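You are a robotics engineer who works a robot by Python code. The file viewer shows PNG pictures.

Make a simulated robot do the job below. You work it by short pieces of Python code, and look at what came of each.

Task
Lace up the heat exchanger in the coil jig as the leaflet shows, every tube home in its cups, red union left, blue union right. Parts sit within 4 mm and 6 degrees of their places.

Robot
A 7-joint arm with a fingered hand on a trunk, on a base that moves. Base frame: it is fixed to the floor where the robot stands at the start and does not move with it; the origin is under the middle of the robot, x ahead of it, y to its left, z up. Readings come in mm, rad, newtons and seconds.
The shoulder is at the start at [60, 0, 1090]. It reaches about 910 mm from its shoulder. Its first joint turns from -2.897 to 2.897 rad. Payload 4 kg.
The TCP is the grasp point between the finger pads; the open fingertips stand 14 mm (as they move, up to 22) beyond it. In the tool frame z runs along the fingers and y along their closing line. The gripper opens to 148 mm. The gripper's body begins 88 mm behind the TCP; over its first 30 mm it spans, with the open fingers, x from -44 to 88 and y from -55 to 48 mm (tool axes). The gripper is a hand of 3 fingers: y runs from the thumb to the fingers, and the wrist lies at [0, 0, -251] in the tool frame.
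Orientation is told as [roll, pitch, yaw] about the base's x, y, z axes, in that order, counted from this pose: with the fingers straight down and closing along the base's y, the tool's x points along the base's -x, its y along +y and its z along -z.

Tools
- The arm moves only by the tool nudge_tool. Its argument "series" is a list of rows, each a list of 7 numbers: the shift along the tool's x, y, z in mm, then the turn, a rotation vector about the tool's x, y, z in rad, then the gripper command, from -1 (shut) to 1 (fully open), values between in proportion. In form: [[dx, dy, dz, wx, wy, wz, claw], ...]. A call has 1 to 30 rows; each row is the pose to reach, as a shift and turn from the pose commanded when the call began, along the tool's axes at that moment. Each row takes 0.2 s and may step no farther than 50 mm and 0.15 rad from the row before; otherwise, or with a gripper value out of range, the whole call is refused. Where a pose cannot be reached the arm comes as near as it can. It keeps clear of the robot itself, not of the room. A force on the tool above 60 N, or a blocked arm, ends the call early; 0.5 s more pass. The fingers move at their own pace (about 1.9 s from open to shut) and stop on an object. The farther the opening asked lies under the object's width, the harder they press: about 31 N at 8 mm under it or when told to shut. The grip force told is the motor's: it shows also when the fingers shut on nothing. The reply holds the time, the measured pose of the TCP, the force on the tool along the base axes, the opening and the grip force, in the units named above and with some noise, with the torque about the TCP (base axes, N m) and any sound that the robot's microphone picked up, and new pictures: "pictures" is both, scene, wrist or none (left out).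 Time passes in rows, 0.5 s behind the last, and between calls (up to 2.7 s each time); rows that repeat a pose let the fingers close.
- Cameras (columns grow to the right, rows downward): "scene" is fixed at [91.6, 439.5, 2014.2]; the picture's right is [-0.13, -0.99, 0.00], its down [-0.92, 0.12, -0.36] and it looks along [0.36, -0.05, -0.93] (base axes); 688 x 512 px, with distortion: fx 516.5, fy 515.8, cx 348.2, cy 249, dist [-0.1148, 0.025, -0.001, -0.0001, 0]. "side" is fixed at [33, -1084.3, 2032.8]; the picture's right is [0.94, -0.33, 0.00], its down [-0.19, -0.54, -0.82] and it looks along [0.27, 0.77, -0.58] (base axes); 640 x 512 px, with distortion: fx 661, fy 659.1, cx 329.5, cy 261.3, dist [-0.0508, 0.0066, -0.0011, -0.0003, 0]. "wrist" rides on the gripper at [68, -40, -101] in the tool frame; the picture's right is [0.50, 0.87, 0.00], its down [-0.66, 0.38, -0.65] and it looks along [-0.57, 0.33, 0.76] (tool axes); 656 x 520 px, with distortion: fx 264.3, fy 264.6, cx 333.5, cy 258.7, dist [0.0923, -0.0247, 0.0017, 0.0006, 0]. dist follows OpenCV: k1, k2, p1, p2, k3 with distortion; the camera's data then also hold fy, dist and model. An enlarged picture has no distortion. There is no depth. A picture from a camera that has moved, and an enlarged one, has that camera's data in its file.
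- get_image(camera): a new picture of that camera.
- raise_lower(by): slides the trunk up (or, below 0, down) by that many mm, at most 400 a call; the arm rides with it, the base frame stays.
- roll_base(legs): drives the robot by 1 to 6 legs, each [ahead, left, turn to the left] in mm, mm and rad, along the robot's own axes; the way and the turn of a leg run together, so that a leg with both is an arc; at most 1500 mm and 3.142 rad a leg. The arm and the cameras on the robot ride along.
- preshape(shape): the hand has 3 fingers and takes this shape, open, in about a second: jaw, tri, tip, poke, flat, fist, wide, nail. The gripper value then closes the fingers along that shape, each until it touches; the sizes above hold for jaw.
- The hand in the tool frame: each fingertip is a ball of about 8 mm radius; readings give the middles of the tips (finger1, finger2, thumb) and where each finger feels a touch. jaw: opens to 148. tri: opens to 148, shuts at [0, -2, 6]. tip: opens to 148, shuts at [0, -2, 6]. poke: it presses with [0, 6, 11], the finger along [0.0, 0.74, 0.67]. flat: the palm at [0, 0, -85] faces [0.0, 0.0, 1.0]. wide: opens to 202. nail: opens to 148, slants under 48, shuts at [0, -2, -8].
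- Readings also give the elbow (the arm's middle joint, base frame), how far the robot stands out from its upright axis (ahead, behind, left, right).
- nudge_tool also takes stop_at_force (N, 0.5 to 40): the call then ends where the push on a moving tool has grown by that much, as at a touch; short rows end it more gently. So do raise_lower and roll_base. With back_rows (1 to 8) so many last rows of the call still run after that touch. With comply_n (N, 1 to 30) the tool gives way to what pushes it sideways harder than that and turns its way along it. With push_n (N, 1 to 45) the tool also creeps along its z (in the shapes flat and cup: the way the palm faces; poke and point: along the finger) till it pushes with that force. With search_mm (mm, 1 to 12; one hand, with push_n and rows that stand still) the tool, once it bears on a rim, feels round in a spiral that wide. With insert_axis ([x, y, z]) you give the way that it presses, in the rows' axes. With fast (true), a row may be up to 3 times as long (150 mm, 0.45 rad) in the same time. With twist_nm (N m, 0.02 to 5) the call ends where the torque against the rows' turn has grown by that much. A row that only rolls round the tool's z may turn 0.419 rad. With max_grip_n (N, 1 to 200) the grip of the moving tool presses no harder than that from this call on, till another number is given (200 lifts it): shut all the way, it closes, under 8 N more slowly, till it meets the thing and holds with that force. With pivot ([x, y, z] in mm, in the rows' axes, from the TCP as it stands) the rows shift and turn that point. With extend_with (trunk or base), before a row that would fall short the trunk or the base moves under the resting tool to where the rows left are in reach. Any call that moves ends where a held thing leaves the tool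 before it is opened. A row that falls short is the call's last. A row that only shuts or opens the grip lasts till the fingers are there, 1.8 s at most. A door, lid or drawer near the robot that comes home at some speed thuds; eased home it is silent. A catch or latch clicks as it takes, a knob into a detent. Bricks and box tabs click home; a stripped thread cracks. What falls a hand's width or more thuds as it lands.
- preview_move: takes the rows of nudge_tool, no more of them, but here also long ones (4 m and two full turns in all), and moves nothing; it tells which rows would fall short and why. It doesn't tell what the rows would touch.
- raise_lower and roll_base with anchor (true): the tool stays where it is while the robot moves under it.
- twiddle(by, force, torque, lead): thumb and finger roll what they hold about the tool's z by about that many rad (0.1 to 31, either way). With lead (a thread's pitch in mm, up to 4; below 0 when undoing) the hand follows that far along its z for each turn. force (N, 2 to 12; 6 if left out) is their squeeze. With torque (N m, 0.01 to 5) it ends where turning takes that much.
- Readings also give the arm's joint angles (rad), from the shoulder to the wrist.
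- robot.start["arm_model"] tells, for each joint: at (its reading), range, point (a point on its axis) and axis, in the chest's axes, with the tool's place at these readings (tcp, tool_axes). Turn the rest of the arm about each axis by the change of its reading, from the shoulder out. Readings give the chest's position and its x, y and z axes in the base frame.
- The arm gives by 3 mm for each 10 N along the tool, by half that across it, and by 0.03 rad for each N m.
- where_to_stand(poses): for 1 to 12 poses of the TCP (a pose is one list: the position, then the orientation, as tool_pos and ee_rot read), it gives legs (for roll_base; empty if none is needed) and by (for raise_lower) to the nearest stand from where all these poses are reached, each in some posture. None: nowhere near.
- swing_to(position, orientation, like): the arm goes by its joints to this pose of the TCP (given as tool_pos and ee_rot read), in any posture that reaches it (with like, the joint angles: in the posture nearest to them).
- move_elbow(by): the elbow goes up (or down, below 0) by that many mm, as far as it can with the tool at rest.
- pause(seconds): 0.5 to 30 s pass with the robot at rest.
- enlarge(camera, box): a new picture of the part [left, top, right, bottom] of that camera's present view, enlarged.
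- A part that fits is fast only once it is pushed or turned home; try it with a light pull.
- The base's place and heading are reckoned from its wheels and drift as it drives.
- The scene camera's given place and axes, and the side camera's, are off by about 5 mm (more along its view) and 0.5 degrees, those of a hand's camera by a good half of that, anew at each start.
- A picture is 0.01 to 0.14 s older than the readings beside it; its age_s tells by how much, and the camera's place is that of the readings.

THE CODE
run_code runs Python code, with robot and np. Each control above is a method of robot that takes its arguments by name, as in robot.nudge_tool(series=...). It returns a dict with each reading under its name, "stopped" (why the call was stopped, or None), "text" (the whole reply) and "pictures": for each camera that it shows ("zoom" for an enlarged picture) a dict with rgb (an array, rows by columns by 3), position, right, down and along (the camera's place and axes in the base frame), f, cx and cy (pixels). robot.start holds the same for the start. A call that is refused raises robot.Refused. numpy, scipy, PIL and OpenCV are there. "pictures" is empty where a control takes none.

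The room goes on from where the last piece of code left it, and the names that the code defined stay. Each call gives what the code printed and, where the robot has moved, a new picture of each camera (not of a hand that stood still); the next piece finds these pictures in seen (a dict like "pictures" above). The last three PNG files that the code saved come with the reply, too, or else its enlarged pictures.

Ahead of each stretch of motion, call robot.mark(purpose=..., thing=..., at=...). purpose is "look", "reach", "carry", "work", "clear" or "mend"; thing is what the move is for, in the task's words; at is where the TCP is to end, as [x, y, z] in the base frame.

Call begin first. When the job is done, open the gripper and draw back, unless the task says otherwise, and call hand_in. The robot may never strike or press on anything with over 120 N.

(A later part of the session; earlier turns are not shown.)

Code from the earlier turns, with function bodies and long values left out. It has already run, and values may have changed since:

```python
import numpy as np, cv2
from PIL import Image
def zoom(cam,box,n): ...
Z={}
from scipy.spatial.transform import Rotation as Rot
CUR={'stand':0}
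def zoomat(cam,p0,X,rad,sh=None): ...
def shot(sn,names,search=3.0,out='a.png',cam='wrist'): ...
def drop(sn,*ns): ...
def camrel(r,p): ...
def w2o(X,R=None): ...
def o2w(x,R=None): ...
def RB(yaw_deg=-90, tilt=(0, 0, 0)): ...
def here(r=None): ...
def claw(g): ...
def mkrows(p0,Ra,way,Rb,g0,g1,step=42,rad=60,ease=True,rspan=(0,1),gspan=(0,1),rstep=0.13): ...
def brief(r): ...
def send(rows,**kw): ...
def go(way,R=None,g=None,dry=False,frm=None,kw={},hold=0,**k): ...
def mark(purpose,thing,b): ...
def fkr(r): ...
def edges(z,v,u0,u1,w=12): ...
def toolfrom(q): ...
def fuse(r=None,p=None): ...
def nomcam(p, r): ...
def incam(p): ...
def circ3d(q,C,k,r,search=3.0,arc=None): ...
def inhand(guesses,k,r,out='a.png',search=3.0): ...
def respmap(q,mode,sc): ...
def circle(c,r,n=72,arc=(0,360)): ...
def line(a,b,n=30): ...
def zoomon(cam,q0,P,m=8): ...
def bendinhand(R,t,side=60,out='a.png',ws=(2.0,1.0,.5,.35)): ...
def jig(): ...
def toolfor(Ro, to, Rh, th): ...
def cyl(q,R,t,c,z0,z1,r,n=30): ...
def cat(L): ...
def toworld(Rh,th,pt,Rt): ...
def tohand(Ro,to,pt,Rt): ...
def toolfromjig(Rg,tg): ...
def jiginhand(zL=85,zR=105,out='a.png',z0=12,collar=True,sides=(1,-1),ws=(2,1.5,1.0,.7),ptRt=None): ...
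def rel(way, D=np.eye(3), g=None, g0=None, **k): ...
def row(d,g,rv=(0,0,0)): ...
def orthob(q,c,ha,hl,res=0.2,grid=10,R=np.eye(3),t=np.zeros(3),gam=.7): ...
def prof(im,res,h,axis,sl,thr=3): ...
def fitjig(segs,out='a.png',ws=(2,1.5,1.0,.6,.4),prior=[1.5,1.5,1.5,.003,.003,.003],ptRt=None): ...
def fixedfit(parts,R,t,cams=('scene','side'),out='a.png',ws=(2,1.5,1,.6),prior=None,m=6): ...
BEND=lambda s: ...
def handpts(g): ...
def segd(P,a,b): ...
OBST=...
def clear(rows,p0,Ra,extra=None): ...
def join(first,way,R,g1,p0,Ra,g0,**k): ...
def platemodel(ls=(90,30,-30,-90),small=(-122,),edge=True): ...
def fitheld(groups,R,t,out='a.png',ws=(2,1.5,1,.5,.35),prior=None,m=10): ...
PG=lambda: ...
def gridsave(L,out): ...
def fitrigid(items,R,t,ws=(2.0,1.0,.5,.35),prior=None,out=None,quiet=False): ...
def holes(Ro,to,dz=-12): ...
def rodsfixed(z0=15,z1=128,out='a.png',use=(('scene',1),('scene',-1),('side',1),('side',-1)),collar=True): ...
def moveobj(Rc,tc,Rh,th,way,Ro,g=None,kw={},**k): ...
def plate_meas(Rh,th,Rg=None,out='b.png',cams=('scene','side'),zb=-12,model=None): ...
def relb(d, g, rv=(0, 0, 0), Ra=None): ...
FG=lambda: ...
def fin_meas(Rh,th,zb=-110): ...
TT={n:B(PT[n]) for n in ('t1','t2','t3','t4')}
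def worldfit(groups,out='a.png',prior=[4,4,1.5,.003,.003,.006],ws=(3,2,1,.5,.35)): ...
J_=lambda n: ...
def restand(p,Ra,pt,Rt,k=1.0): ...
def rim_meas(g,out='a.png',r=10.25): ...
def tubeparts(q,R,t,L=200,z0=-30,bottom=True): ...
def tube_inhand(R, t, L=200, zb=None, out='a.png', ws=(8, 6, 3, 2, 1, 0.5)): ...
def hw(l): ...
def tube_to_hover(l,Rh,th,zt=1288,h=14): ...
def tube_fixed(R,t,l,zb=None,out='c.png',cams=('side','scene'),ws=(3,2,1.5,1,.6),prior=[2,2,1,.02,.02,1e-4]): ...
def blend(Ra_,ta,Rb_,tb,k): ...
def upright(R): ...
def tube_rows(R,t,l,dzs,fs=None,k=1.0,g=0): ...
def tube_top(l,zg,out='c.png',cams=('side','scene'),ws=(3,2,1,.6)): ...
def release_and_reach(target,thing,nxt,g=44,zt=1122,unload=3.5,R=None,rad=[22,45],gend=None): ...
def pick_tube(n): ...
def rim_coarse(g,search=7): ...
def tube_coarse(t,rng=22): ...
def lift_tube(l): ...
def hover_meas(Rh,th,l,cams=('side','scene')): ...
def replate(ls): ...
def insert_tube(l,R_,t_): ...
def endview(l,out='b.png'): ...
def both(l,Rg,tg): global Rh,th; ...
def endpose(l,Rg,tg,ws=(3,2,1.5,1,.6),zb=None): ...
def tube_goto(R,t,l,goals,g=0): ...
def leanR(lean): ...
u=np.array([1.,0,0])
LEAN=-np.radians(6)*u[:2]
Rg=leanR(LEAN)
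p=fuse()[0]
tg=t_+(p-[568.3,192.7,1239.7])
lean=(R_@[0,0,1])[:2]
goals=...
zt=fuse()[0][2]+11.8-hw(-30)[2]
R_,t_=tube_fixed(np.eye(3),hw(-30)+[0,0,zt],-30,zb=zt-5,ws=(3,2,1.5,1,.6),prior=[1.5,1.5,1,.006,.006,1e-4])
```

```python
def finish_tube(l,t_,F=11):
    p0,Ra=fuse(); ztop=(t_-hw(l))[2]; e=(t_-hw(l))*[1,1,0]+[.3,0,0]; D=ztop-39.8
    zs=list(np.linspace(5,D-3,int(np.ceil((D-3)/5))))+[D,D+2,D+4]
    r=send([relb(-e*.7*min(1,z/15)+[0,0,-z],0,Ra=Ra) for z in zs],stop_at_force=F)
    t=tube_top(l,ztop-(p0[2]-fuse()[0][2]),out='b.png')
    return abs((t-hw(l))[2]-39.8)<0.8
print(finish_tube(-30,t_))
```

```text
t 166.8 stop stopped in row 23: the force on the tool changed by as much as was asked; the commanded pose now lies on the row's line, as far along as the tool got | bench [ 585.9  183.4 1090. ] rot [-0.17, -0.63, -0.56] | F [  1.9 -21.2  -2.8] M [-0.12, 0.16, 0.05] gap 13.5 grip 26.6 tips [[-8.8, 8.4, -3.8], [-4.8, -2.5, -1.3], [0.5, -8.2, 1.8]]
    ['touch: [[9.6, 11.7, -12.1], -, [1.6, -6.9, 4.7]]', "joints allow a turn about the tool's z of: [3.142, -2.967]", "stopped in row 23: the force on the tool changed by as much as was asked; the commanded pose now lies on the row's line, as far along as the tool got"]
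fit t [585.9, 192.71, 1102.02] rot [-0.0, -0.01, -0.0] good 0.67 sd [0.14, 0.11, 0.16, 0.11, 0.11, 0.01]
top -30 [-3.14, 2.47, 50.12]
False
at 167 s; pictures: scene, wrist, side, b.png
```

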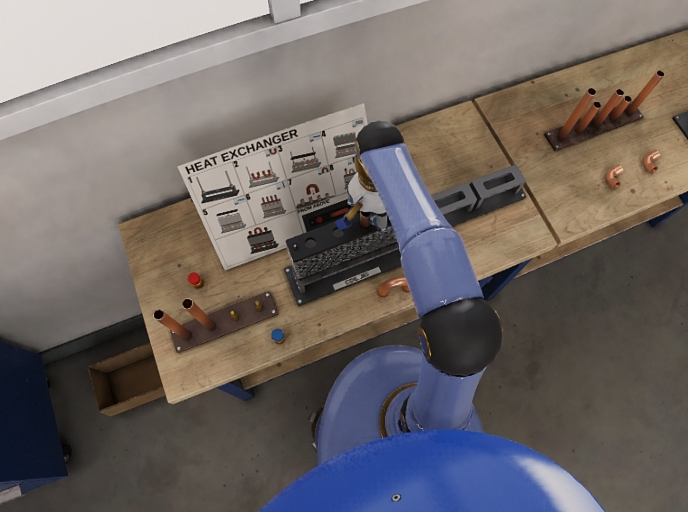

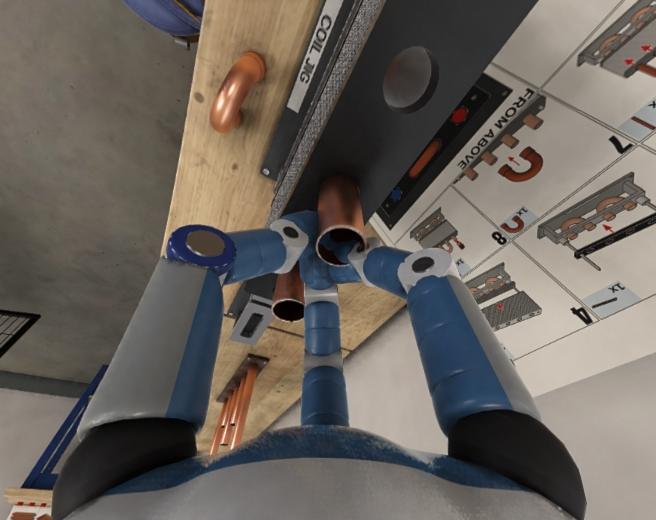

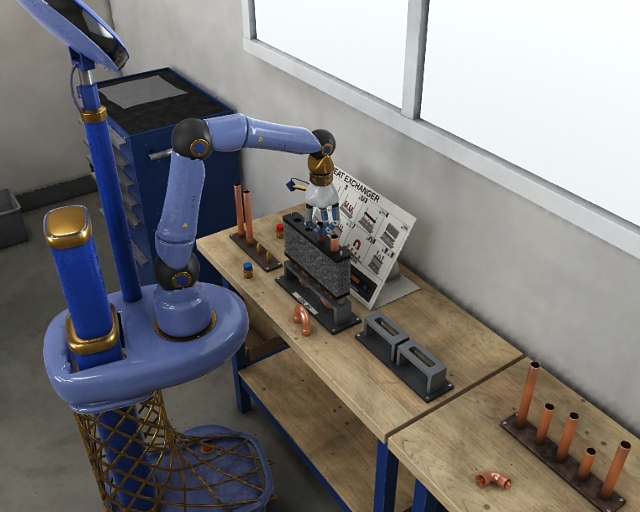

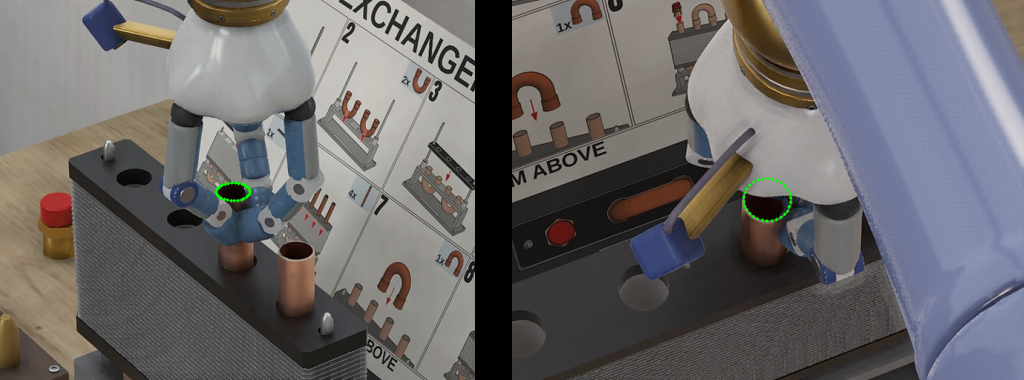

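```python
mark('mend','tube',hw(-30)+[0,0,40])
Ra=fuse()[1]
r=send([relb([0,0,0],48,Ra=Ra),relb([0,0,0],48,Ra=Ra)]); CUR['g']=48
print(fuse()[0],r['robot x, y, heading'],r['chest position'])
t=tube_top(-30,45,out='b.png',ws=(5,4,3,2,1,.6))
t=tube_top(-90,40,out=None)
Z['sd']=zoom('side',[270,195,370,320],'c.png')
```

```text
t 169.3 stop None | bench [ 583.8  182.3 1090. ] rot [-0.46, 0.0, -0.5] | F [-0.7 -0.1 -0.5] M [0.0, 0.01, 0.0] gap 49.0 grip 0.0 tips [[28.2, 15.4, 6.0], [-27.9, 15.9, 6.4], [0.2, -32.5, 6.0]]
    ['mean force: [0.72, -0.89, -0.16]', "joints allow a turn about the tool's z of: [3.142, -2.793]"]
[ 585.   181.5 1089.2] [56.6, 283.0, -0.012] [59.1, 285.0, 1089.0]
fit t [589.0, 189.47, 1091.73] rot [0.0, -0.0, -0.0] good 0.69 sd [0.13, 0.1, 0.16, 0.11, 0.11, 0.01]
top -30 [-0.04, -0.77, 39.83]
fit t [588.85, 130.06, 1091.23] rot [0.01, -0.0, -0.0] good 0.47 sd [0.17, 0.16, 0.18, 0.11, 0.11, 0.01]
top -90 [-0.07, -0.18, 39.3]
at 169 s; pictures: scene, wrist, side, b.png, c.png
```

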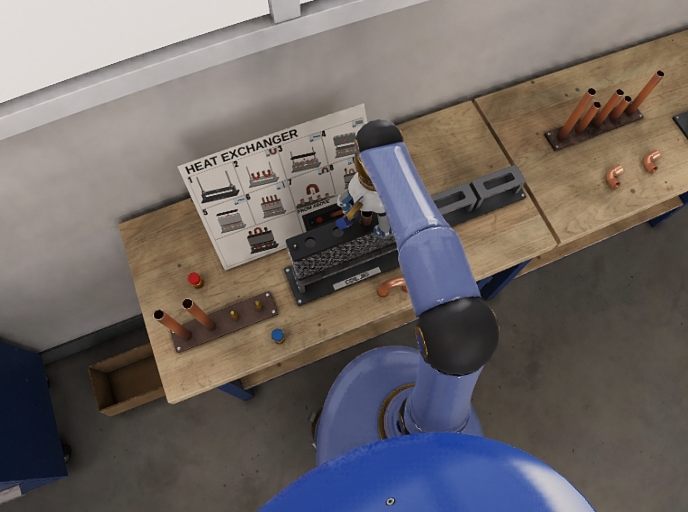

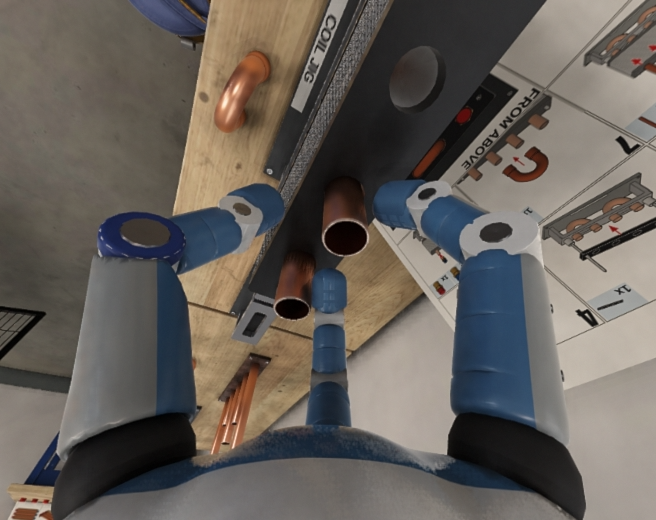

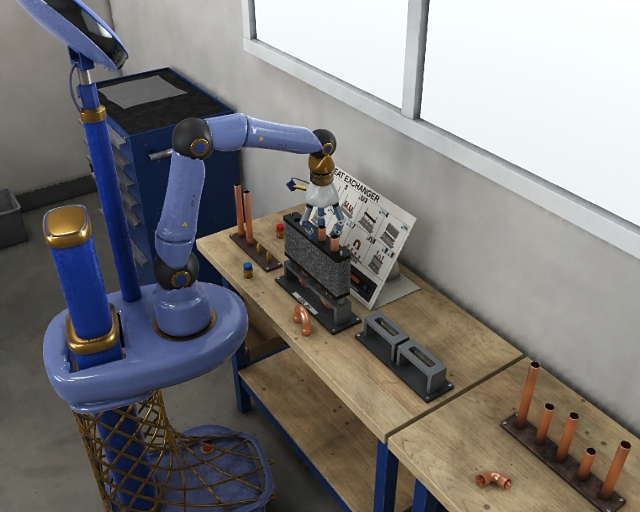

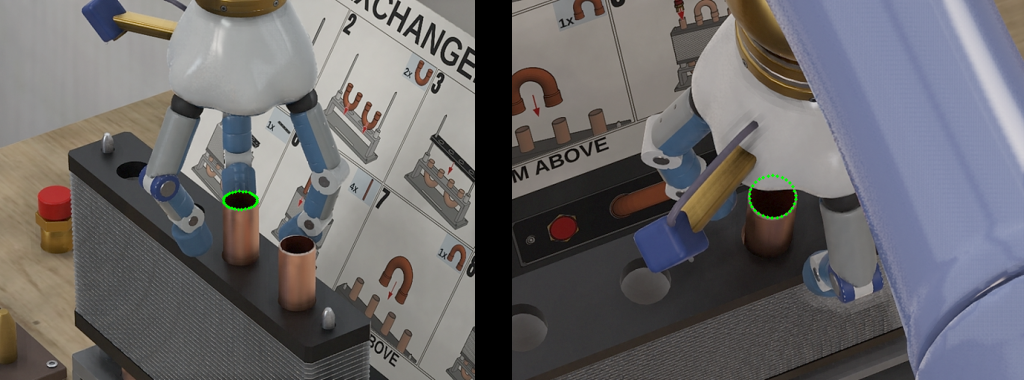

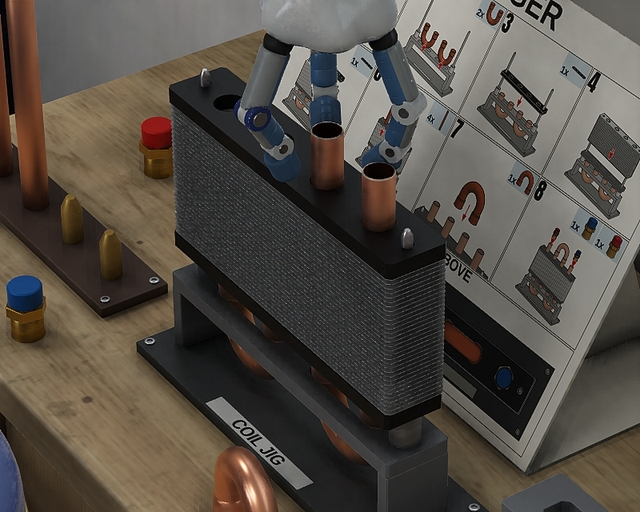

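```python
OBST['in-30']=(hw(-30),hw(-30)+[0,0,29],11); OBST.pop('t2_')
GC=np.array([0.,0.5,10.])
p0,Ra=fuse(); tgt=TT['t2']-GC+[0,0,36]
mark('reach','tube',TT['t2']-GC)
rows=mkrows(p0,Ra,[[p0[0]+2,p0[1]+4,1122],[tgt[0],tgt[1],1122],tgt],RB(),48,44,rad=[18,45],rspan=(.1,.7),gspan=(.2,.7)); print(clear(rows,p0,Ra))
r=send(rows); CUR['g']=44
tube_top(-30,39.8,out=None); tube_top(-90,39.8,out=None); replate((90,30))
p,Ra,pt,Rt=worldfit([[circle(J_('t1'),10.25)+('ridge',)],[circle(J_('t2'),10.25)+('ridge',),circle(J_('tFR'),3.9,20),circle(J_('tBR'),3.9,20),circle(J_('jBL'),3.9,20)]],prior=[4,4,1.5,.003,.003,.004])
```

```text
{'rodL': 39.0, 'rodR': 47.7, 'topbend': 200.8, 'leaf': 191.0, 'sill': 234.0, 't1_': 27.2, 'in-90': 6.6, 'in-30': 2.8}
t 172.5 stop None | bench [ 565.8  590.8 1061. ] rot [0.63, -0.4, 0.47] | F [ 0.1 -0.3 -0.3] M [0.01, -0.01, 0.0] gap 42.8 grip 0.1 tips [[26.1, 14.7, 6.0], [-25.9, 15.0, 5.1], [-0.7, -29.2, 5.6]]
    ["joints allow a turn about the tool's z of: [2.269, -4.363]"]
fit t [589.0, 189.46, 1091.77] rot [0.01, -0.01, -0.0] good 0.8 sd [0.12, 0.09, 0.16, 0.11, 0.11, 0.01]
top -30 [-0.04, -0.78, 39.87]
fit t [588.57, 129.61, 1091.67] rot [0.0, -0.0, -0.0] good 0.93 sd [0.11, 0.09, 0.14, 0.11, 0.11, 0.01]
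top -90 [-0.35, -0.63, 39.74]
fit t [589.08, 220.29, 1051.89] rot [-0.03, -0.02, -0.04] good 0.84 sd [0.08, 0.09, 0.08, 0.03, 0.06, 0.06]
{90: [0.57, 90.44, 135.7], 30: [0.58, 30.44, 135.73], -30: [0.59, -29.56, 135.76], -90: [0.6, -89.56, 135.79]}
fit t [0.09, 0.19, 0.13] rot [-0.74, 0.41, -0.63] good 0.83 sd [0.09, 0.06, 0.16, 0.02, 0.06, 0.05]
tool seen [ 565.6  590.8 1060.1] fused [ 565.7  591.  1060.2] drot [0.04, 0.06, 0.09]
at 173 s; pictures: scene, wrist, side, b.png, a.png
```

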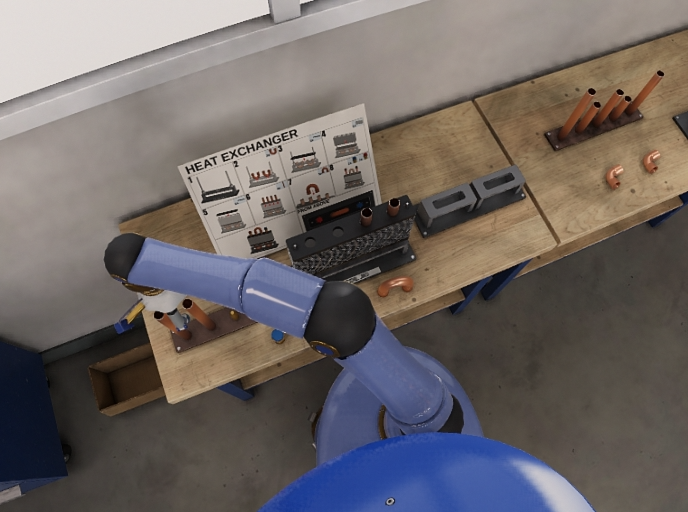

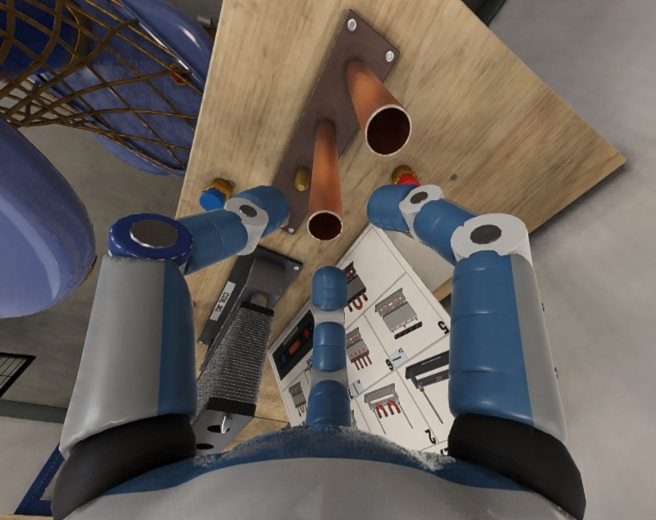

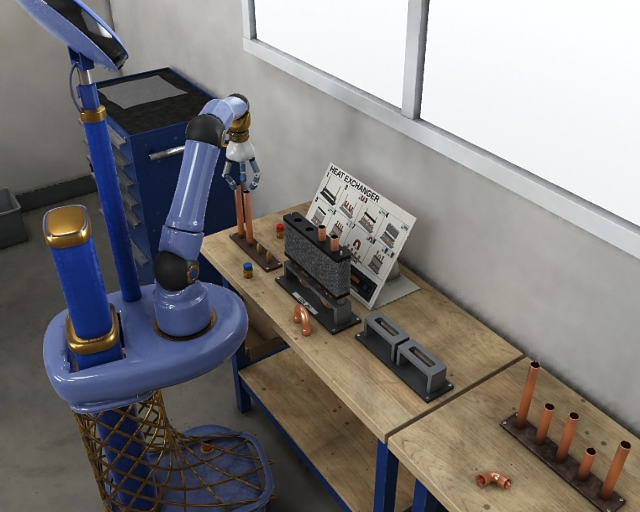

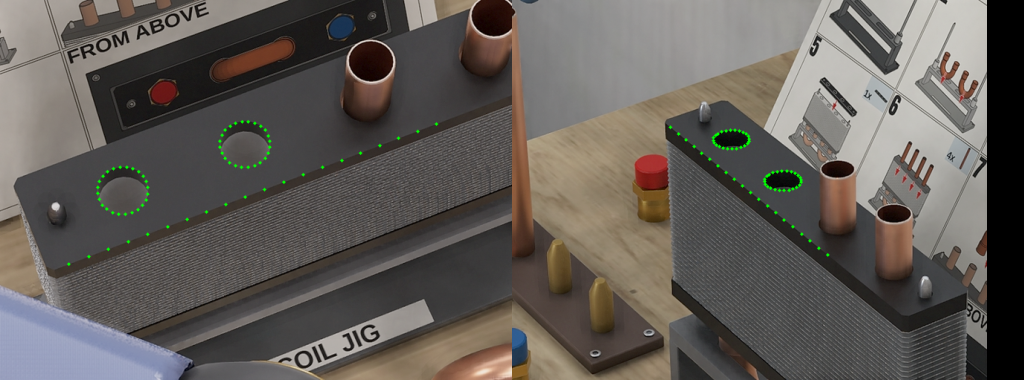

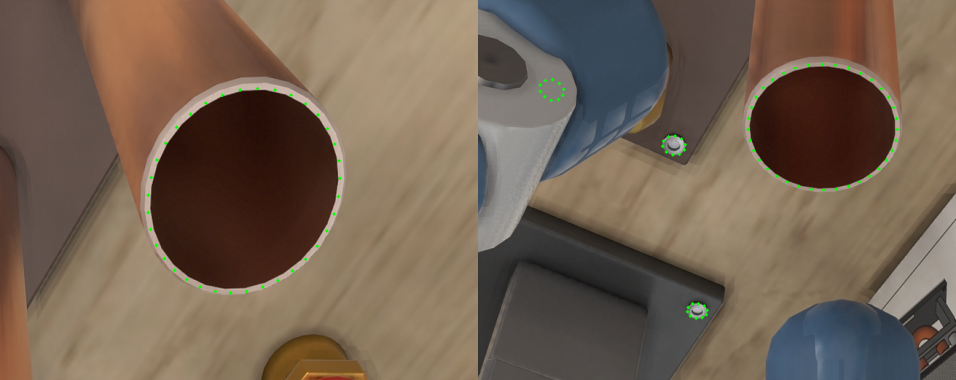

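```python
def pick_tube(n,F=14):
    p0,Ra=fuse(); D=Ra@RB().T
    t=rim_meas(D.T@(TT[n]-p0),out=None); tw=p0+D@t
    r=go([tw-GC+[0,0,22],tw-GC],RB(),44,frm=(p0,Ra),rad=12,step=16)
    t=rim_meas(rim_coarse(GC,4),out=None); d=(t-GC)*[1,1,0]; print('rest',d)
    d=d*.7 if np.linalg.norm(d)>1 else d*0
    send([row(d,30),row(d,8),row(d,8)],max_grip_n=F); CUR['g']=8
    return rim_meas(rim_coarse(GC))
th=pick_tube('t2')
```

```text
fit t [3.12, -11.74, -32.82] rot [-0.03, 0.02, -0.0] good 1.0 sd [0.19, 0.35, 0.58, 0.22, 0.22, 0.01]
t 173.8 stop None | bench [ 570.5  578.4 1016.7] rot [0.11, -0.17, -0.1] | F [-0.6 -0.6 -0.1] M [0.01, 0.02, -0.02] gap 42.8 grip 0.0 tips [[26.1, 14.7, 6.0], [-25.9, 15.0, 5.1], [-0.7, -29.2, 5.6]]
    ["joints allow a turn about the tool's z of: [2.443, -4.363]"]
fit t [-0.61, 0.88, 10.67] rot [-0.05, 0.0, -0.0] good 1.0 sd [0.17, 0.3, 0.4, 0.22, 0.22, 0.01]
rest [-0.6  0.4  0. ]
t 175.3 stop None | bench [ 570.3  578.4 1016.6] rot [0.11, -0.23, -0.1] | F [0.3 0.6 0.8] M [-0.01, 0.0, -0.01] gap 17.0 grip 9.8 tips [[15.7, 10.0, 5.9], [-11.8, 6.8, 6.5], [-0.4, -16.2, 6.6]]
    ['mean force: [-0.06, -0.11, 0.08]', 'touch: [[12.6, 6.0, 6.3], [-6.1, 4.9, 6.1], [0.4, -9.9, 5.8]]', "joints allow a turn about the tool's z of: [2.443, -4.363]"]
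fit t [0.49, 1.23, 10.9] rot [-0.06, 0.02, -0.0] good 1.0 sd [0.18, 0.32, 0.42, 0.22, 0.22, 0.01]
at 175 s; pictures: scene, wrist, side, a.png
```

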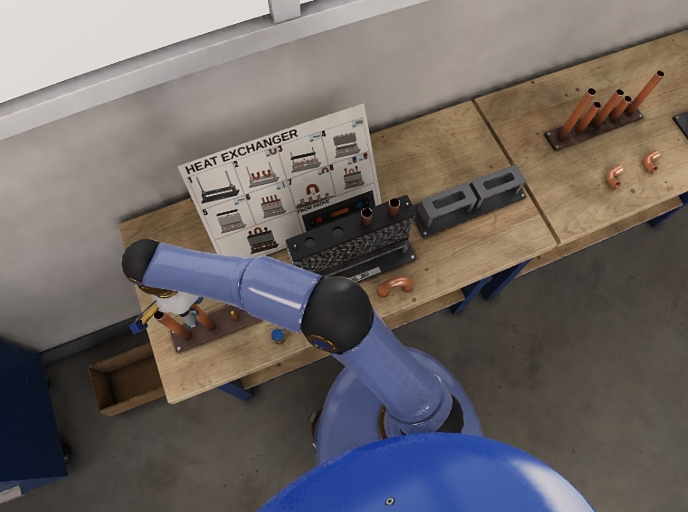

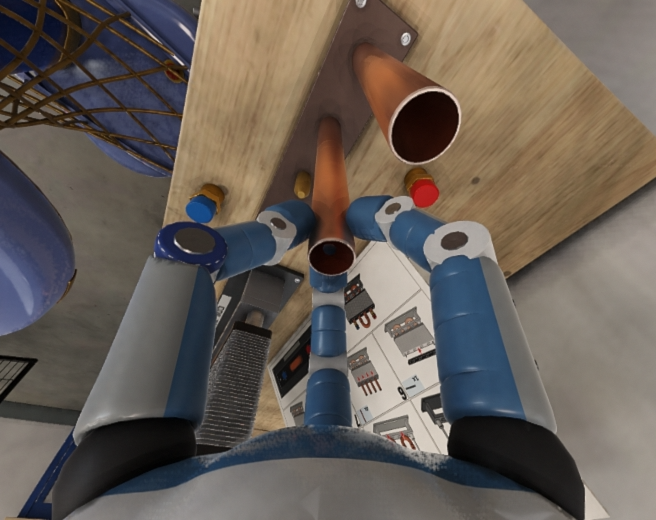

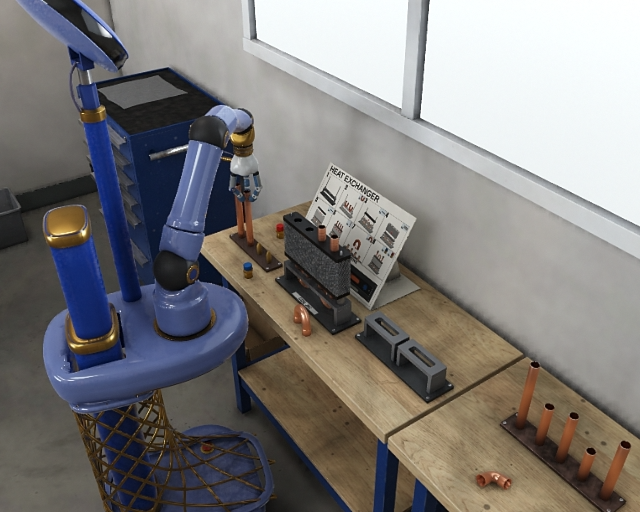

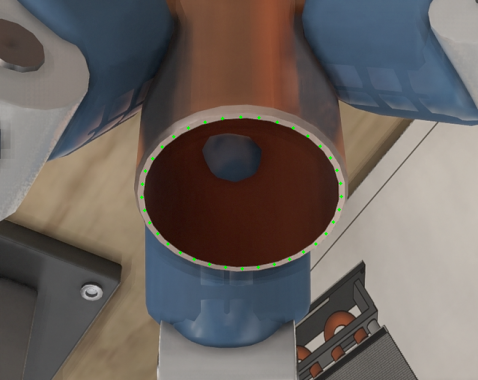

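```python
print(OBST.keys(), CUR['g'],CUR['gh'])
print(CUR['r']['text'])
for c in ['scene','side','wrist']:
    r=robot.get_image(camera=c); Image.fromarray(r['pictures'][c]['rgb']).save(c+'.png')
```

```text
dict_keys(['rodL', 'rodR', 'topbend', 'leaf0', 'leaf1', 'leaf2', 'leaf3', 'leaf4', 'leaf5', 'leaf6', 'leaf7', 'leaf8', 'leaf9', 'leaf10', 'leaf11', 'leaf12', 'leaf13', 'leaf14', 'sill', 't1_', 'in-90', 'in-30']) 8 20
t: 175.3
tool_pos: [400.4, 707.7, 1016.6]
ee_rot: [0.004, 0.002, -1.309]
wrist_force: [0.1, 0.7, 0.8]
mean force: [-0.06, -0.11, 0.08]
moment: [-0.01, 0.0, -0.01]
finger_gap: 17.0
grip_force: 9.8
shape: jaw
fingertips: [[15.7, 10.0, 5.9], [-11.8, 6.8, 6.5], [-0.4, -16.2, 6.6]]
touch: [[12.6, 6.0, 6.3], [-6.1, 4.9, 6.1], [0.4, -9.9, 5.8]]
joint angles: [-0.749, 0.534, 0.356, 1.477, -0.194, 1.162, 0.866]
elbow: [259.4, 429.5, 1364.6]
joints allow a turn about the tool's z of: [2.443, -4.363]
trunk travel left (down, up): [-525.0, 65.0]
robot x, y, heading: [56.6, 282.9, -0.012]
stands out: [387.0, 341.0, 507.0, 307.0]
chest position: [59.1, 285.2, 1088.9]
chest axes: [[1.0, -0.0088, -0.0001], [0.0088, 1.0, -0.0002], [0.0001, 0.0002, 1.0]]
at 175 s; pictures: scene.png, side.png, wrist.png
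```

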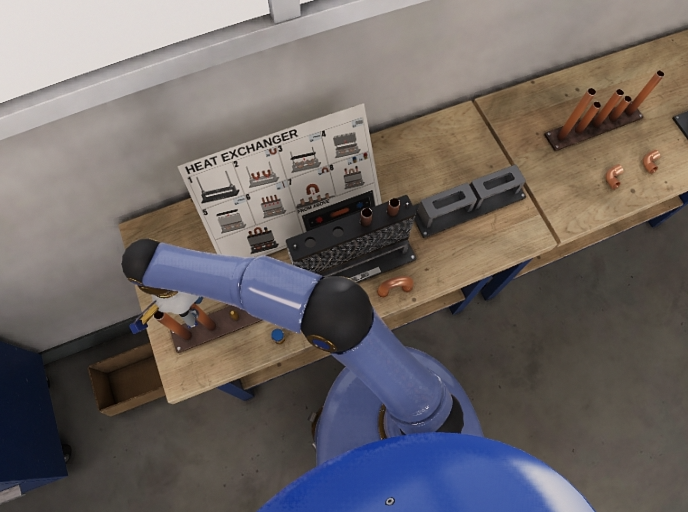

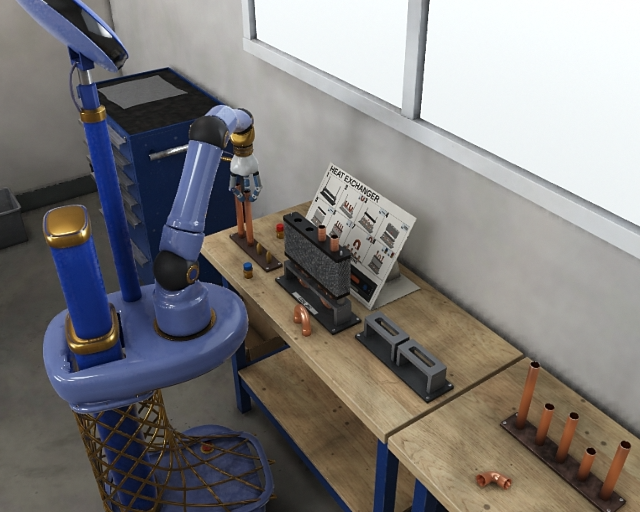

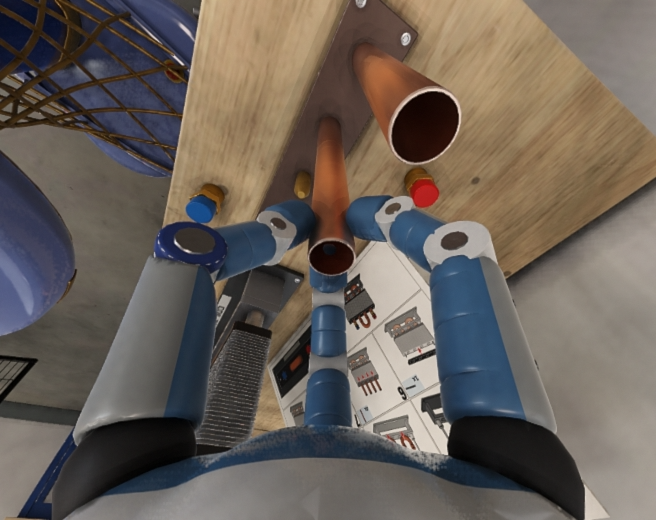

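```python
GT=8
def lift_tube(l):
    t=rim_meas(rim_coarse(GC),out=None); d=(GC-t)*[1,1,0]*0.6; print('d',d)
    mark('carry','tube',hw(l)+[0,0,29])
    send([row(d*min(1,z/15)+[0,0,z],GT) for z in (3,9,19,33,52,75,95,110)])
    t=rim_meas(rim_coarse(t),out=None)
    return tube_inhand(tube_coarse(t),t,ws=(1.5,1,.7,.5))
def tube_to_hover(l,Rh,th,zt=1288,h=14,lean=(0,0),off=(0,0)):
    p0,Ra=fuse(); Rl=leanR(lean); top=hw(l)+[off[0],off[1],h]+Rl@[0,0,200]; pt,Rt=toolfor(Rl,top,Rh,th)
    way=[[p0[0]+2,p0[1],zt],[pt[0],pt[1],zt],pt]; CUR['gh']=20
    ex=np.array([list(RB().T@(th+Rh@[0,0,-z]))+[11] for z in np.linspace(0,189,20)])
    g=CUR['g']; CUR['g']=0
    rows=mkrows(p0,Ra,way,Rt,GT,GT,rad=[55,25],step=40,rspan=(0,.8)); print(len(rows),clear(rows,p0,Ra,ex)); CUR['g']=g; return rows
def finish_tube(l,t_,F=11):
    p0,Ra=fuse(); ztop=(t_-hw(l))[2]; e=(t_-hw(l))*[1,1,0]+[.3,0,0]; D=ztop-39.8
    zs=list(np.linspace(5,D-3,int(np.ceil((D-3)/5))))+[D,D+2,D+4]
    r=send([relb(-e*.7*min(1,z/15)+[0,0,-z],GT,Ra=Ra) for z in zs],stop_at_force=F)
    t=tube_top(l,ztop-(p0[2]-fuse()[0][2]),out='b.png')
    return abs((t-hw(l))[2]-39.8)<0.8
Rh,th=lift_tube(30)
print(th, np.degrees(Rot.from_matrix(Rh).as_rotvec()))
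print(CUR['r']['text'])
```

```text
fit t [0.48, 1.24, 10.91] rot [-0.06, 0.02, -0.0] good 1.0 sd [0.18, 0.32, 0.42, 0.22, 0.22, 0.01]
d [-0.3 -0.4 -0. ]
t 177.4 stop None | bench [ 569.9  578.8 1126.3] rot [0.11, -0.23, -0.1] | F [-0.3  0.4 -1. ] M [-0.01, -0.04, -0.01] gap 16.7 grip 14.2 tips [[16.2, 9.2, 5.3], [-11.5, 6.3, 4.8], [0.7, -14.8, 5.8]]
    ['touch: [[11.2, 6.3, 5.6], [-7.0, 5.0, 5.4], [1.5, -11.1, 6.5]]', "joints allow a turn about the tool's z of: [2.269, -4.189]"]
fit t [-0.58, 2.55, 12.1] rot [-0.06, -0.06, 0.0] good 0.99 sd [0.21, 0.36, 0.47, 0.22, 0.22, 0.01]
fit t [-0.23, 1.89, 11.17] rot [-1.46, -1.28, -0.0] good 0.97 sd [0.13, 0.21, 0.28, 0.05, 0.04, 0.01]
[-0.2  1.9 11.2] [-1.5 -1.3 -0. ]
t: 177.4
tool_pos: [399.9, 708.0, 1126.3]
ee_rot: [0.004, 0.002, -1.309]
wrist_force: [-0.4, 0.3, -1.0]
moment: [0.0, -0.04, -0.01]
finger_gap: 16.7
grip_force: 14.2
shape: jaw
fingertips: [[16.2, 9.2, 5.3], [-11.5, 6.3, 4.8], [0.7, -14.8, 5.8]]
touch: [[11.2, 6.3, 5.6], [-7.0, 5.0, 5.4], [1.5, -11.1, 6.5]]
joint angles: [-0.757, 0.469, 0.368, 1.232, -0.164, 1.463, 0.836]
elbow: [245.9, 419.2, 1372.5]
joints allow a turn about the tool's z of: [2.269, -4.189]
trunk travel left (down, up): [-525.0, 65.0]
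robot x, y, heading: [56.6, 282.9, -0.012]
stands out: [386.0, 341.0, 505.0, 307.0]
chest position: [59.2, 285.2, 1089.0]
chest axes: [[1.0, -0.0088, -0.0001], [0.0088, 1.0, -0.0003], [0.0001, 0.0003, 1.0]]
at 177 s; pictures: scene, wrist, side, a.png
```

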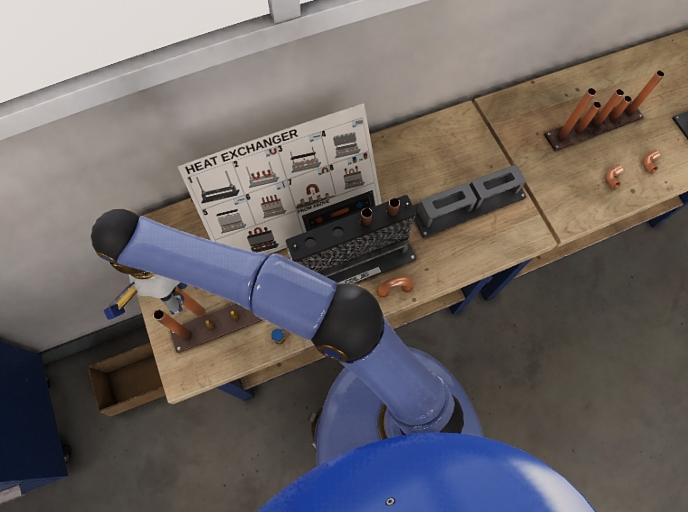

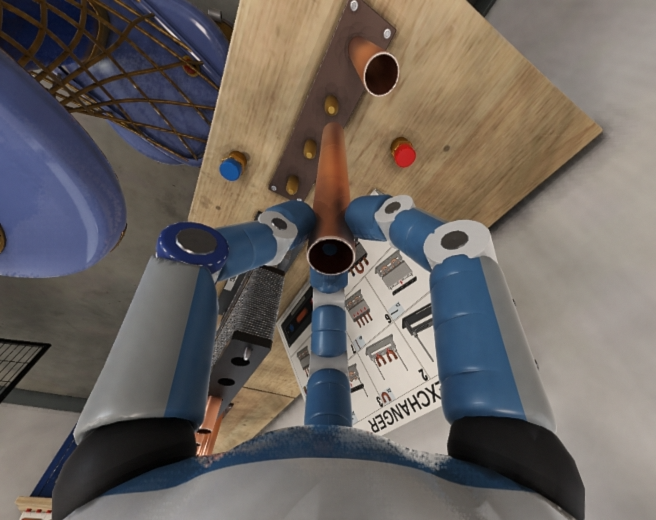

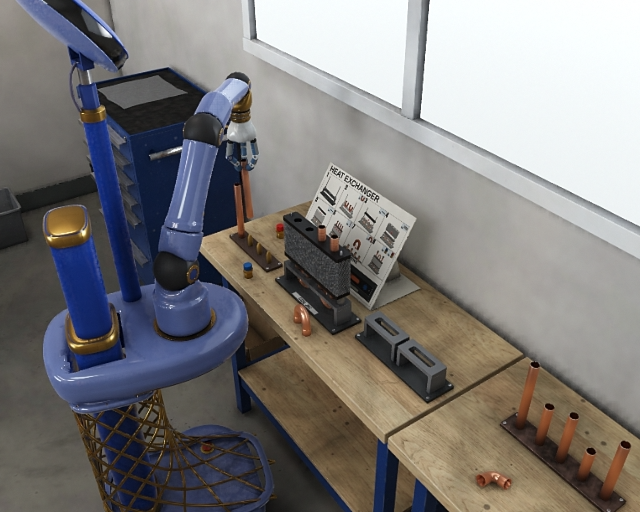

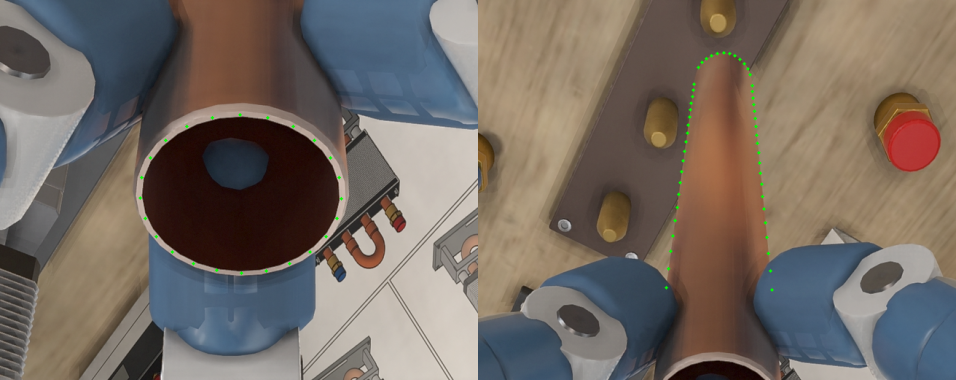

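```python
LEAN=(-0.105,0)
rows=tube_to_hover(30,Rh,th,h=10,lean=LEAN,off=(2.5,0))
print(robot.preview_move(series=rows)['text'])
```

```text
15 {'rodL': 33.3, 'rodR': 137.7, 'topbend': 209.3, 'leaf': 163.3, 'sill': 249.8, 't1_': 40.9, 'in-90': 98.4, 'in-30': 38.1}
every row is in reach
fingertips at the last pose, as now bent (base frame): [[493.0, 410.0, 1247.0], [499.0, 382.0, 1247.0], [474.0, 388.0, 1245.0]]
at 177 s; pictures: scene, wrist, side
```

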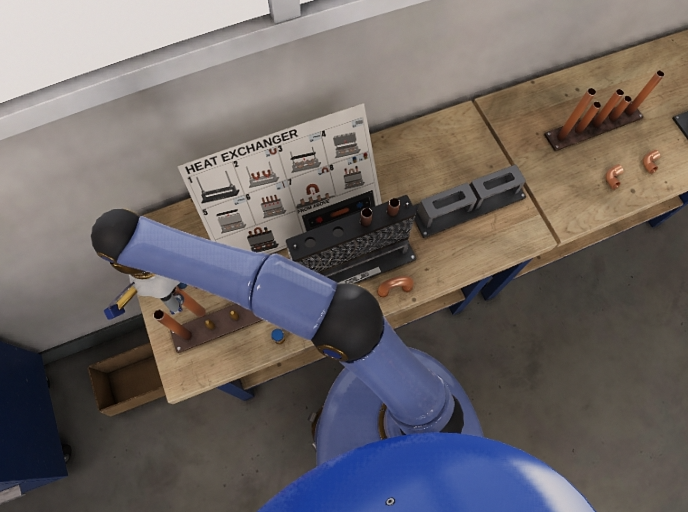

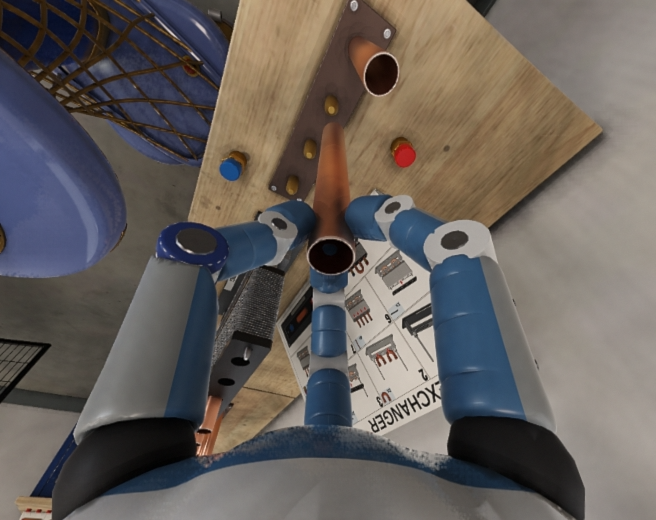

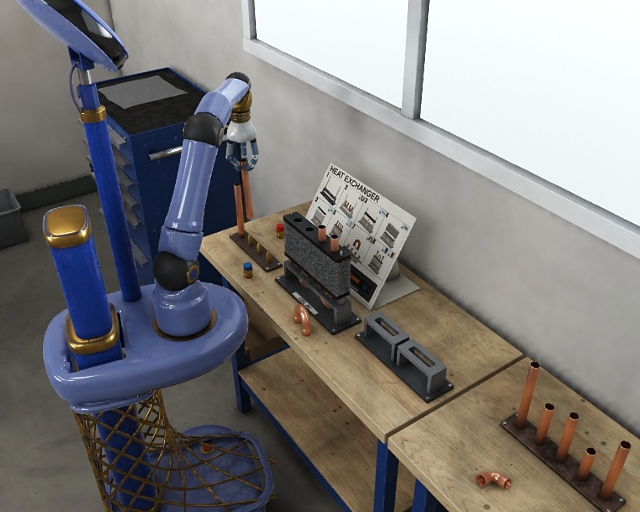

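```python
send(rows)
Rh,th,Ro,to,R_,t_=hover_meas(Rh,th,30)
endview(30)
```

```text
t 181.0 stop None | bench [ 572.   249.1 1250.5] rot [1.21, -4.35, 0.08] | F [-0.9 -0.1 -0.9] M [-0.01, -0.01, 0.0] gap 16.2 grip 13.9 tips [[16.2, 9.2, 5.3], [-11.5, 6.3, 4.8], [0.7, -14.8, 5.8]]
    ['touch: [[12.3, 5.8, 6.3], [-6.4, 4.7, 6.3], [2.0, -10.0, 6.3]]', "joints allow a turn about the tool's z of: [2.967, -2.967]"]
fit t [0.59, 1.73, 11.21] rot [-0.06, -0.02, -0.0] good 1.0 sd [0.18, 0.31, 0.42, 0.22, 0.22, 0.01]
fit t [0.65, 1.63, 11.08] rot [-0.63, -0.15, 0.01] good 0.9 sd [0.13, 0.21, 0.29, 0.05, 0.04, 0.01]
wrist top [-17.5   1.2 209.4] bottom [-1.7  3.8 10.1]
fit t [571.84, 250.83, 1262.09] rot [0.67, -4.64, 0.16] good 0.58 sd [0.1, 0.1, 0.11, 0.05, 0.04, 0.01]
fixed top [-17.26, 0.54, 210.21] bottom [-1.1, 2.89, 10.88]
at 181 s; pictures: scene, wrist, side, a.png, c.png, b.png
```

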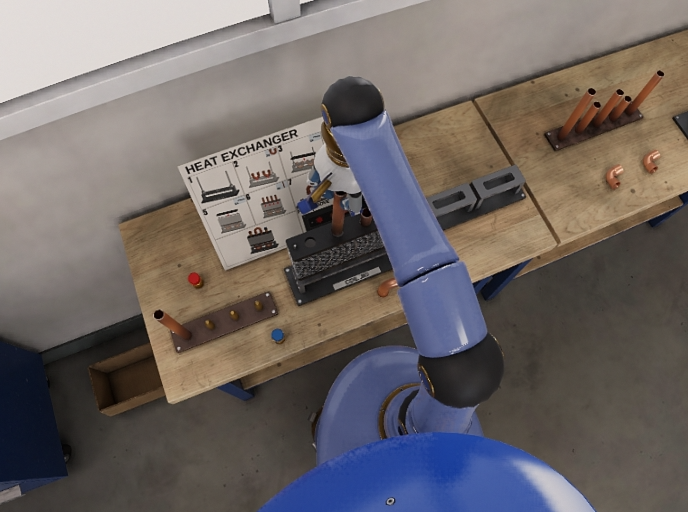

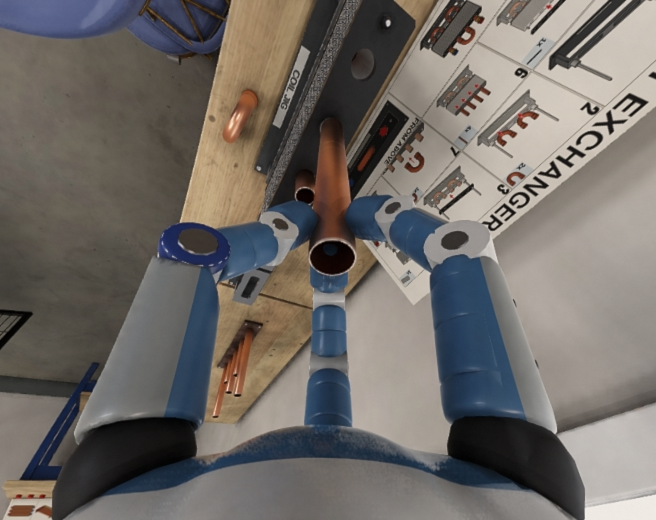

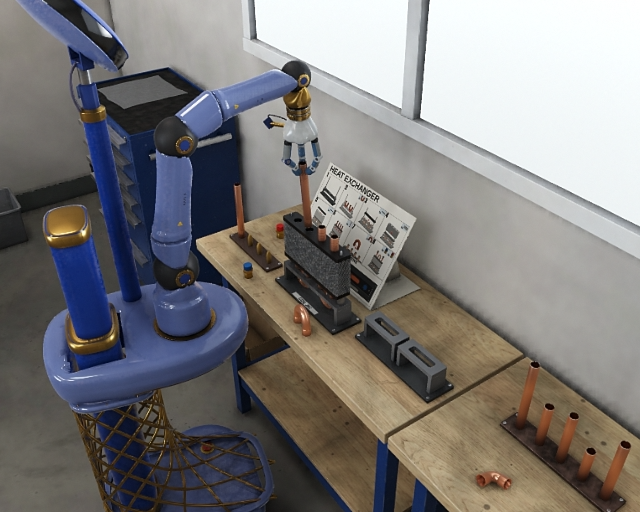

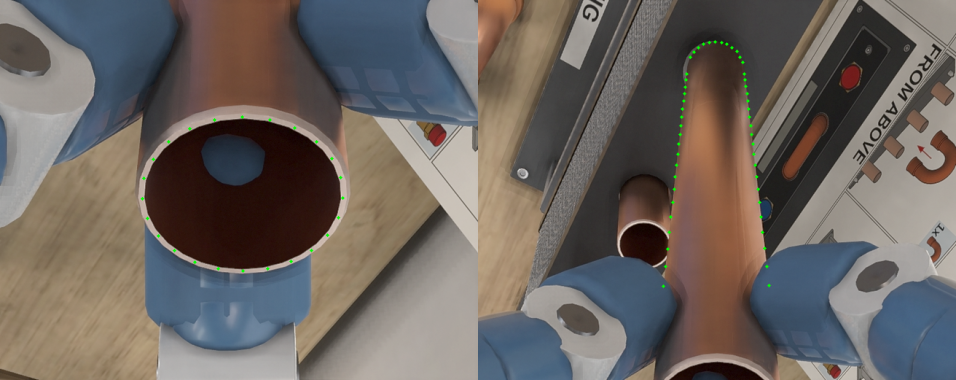

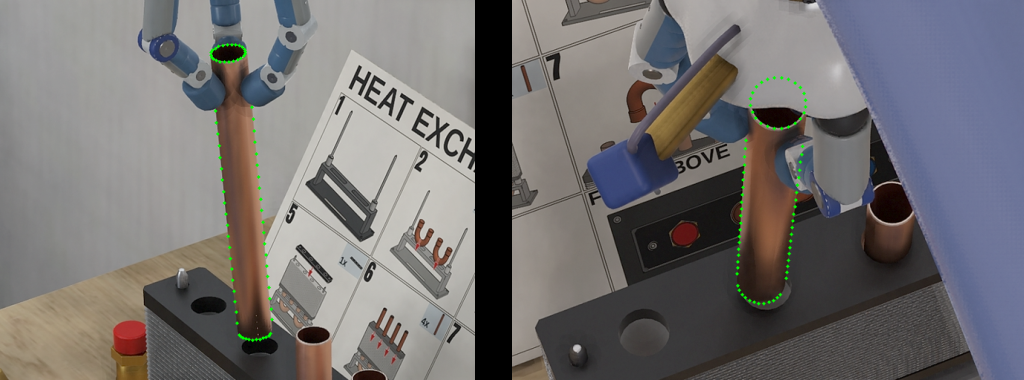

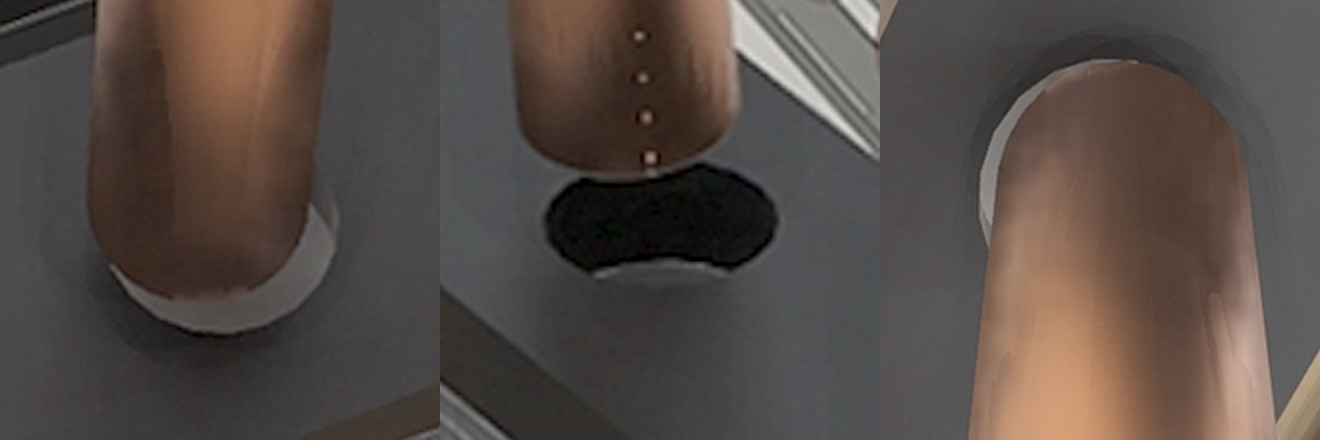

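```python
rows=tube_goto(R_,t_,30,[([1.2,1.0,6],(-.095,-.004)),([2.2,0.2,3.2],LEAN),([2.4,0,2.2],LEAN)],g=GT)
send(rows,stop_at_force=3.5)
Rl=leanR(LEAN); R_,t_=both(30,Rl,hw(30)+[2.4,0,2.2]+Rl@[0,0,200])
```

```text
t 182.1 stop None | bench [ 572.3  248.9 1242.8] rot [0.75, -5.56, 0.15] | F [ 1.1 -0.6 -0.4] M [-0.01, 0.05, 0.01] gap 16.7 grip 13.3 tips [[16.2, 9.2, 5.3], [-12.2, 7.3, 6.5], [0.0, -14.6, 4.1]]
    ['touch: [[12.2, 5.5, 6.0], [-6.4, 5.5, 5.3], [1.6, -9.8, 5.9]]', "joints allow a turn about the tool's z of: [2.967, -2.967]"]
fit t [571.91, 250.71, 1253.09] rot [0.41, -4.95, -0.02] good 0.65 sd [0.1, 0.1, 0.11, 0.05, 0.04, 0.01]
fixed top [-17.19, 0.42, 201.21] bottom [0.05, 1.83, 1.96]
fit t [1.01, 1.52, 11.17] rot [-0.31, 0.67, -0.13] good 0.87 sd [0.14, 0.22, 0.3, 0.06, 0.04, 0.01]
wrist top [-17.3   0.9 200.5] bottom [0.1 2.9 1.3]
at 182 s; pictures: scene, wrist, side, c.png, a.png, b.png
```

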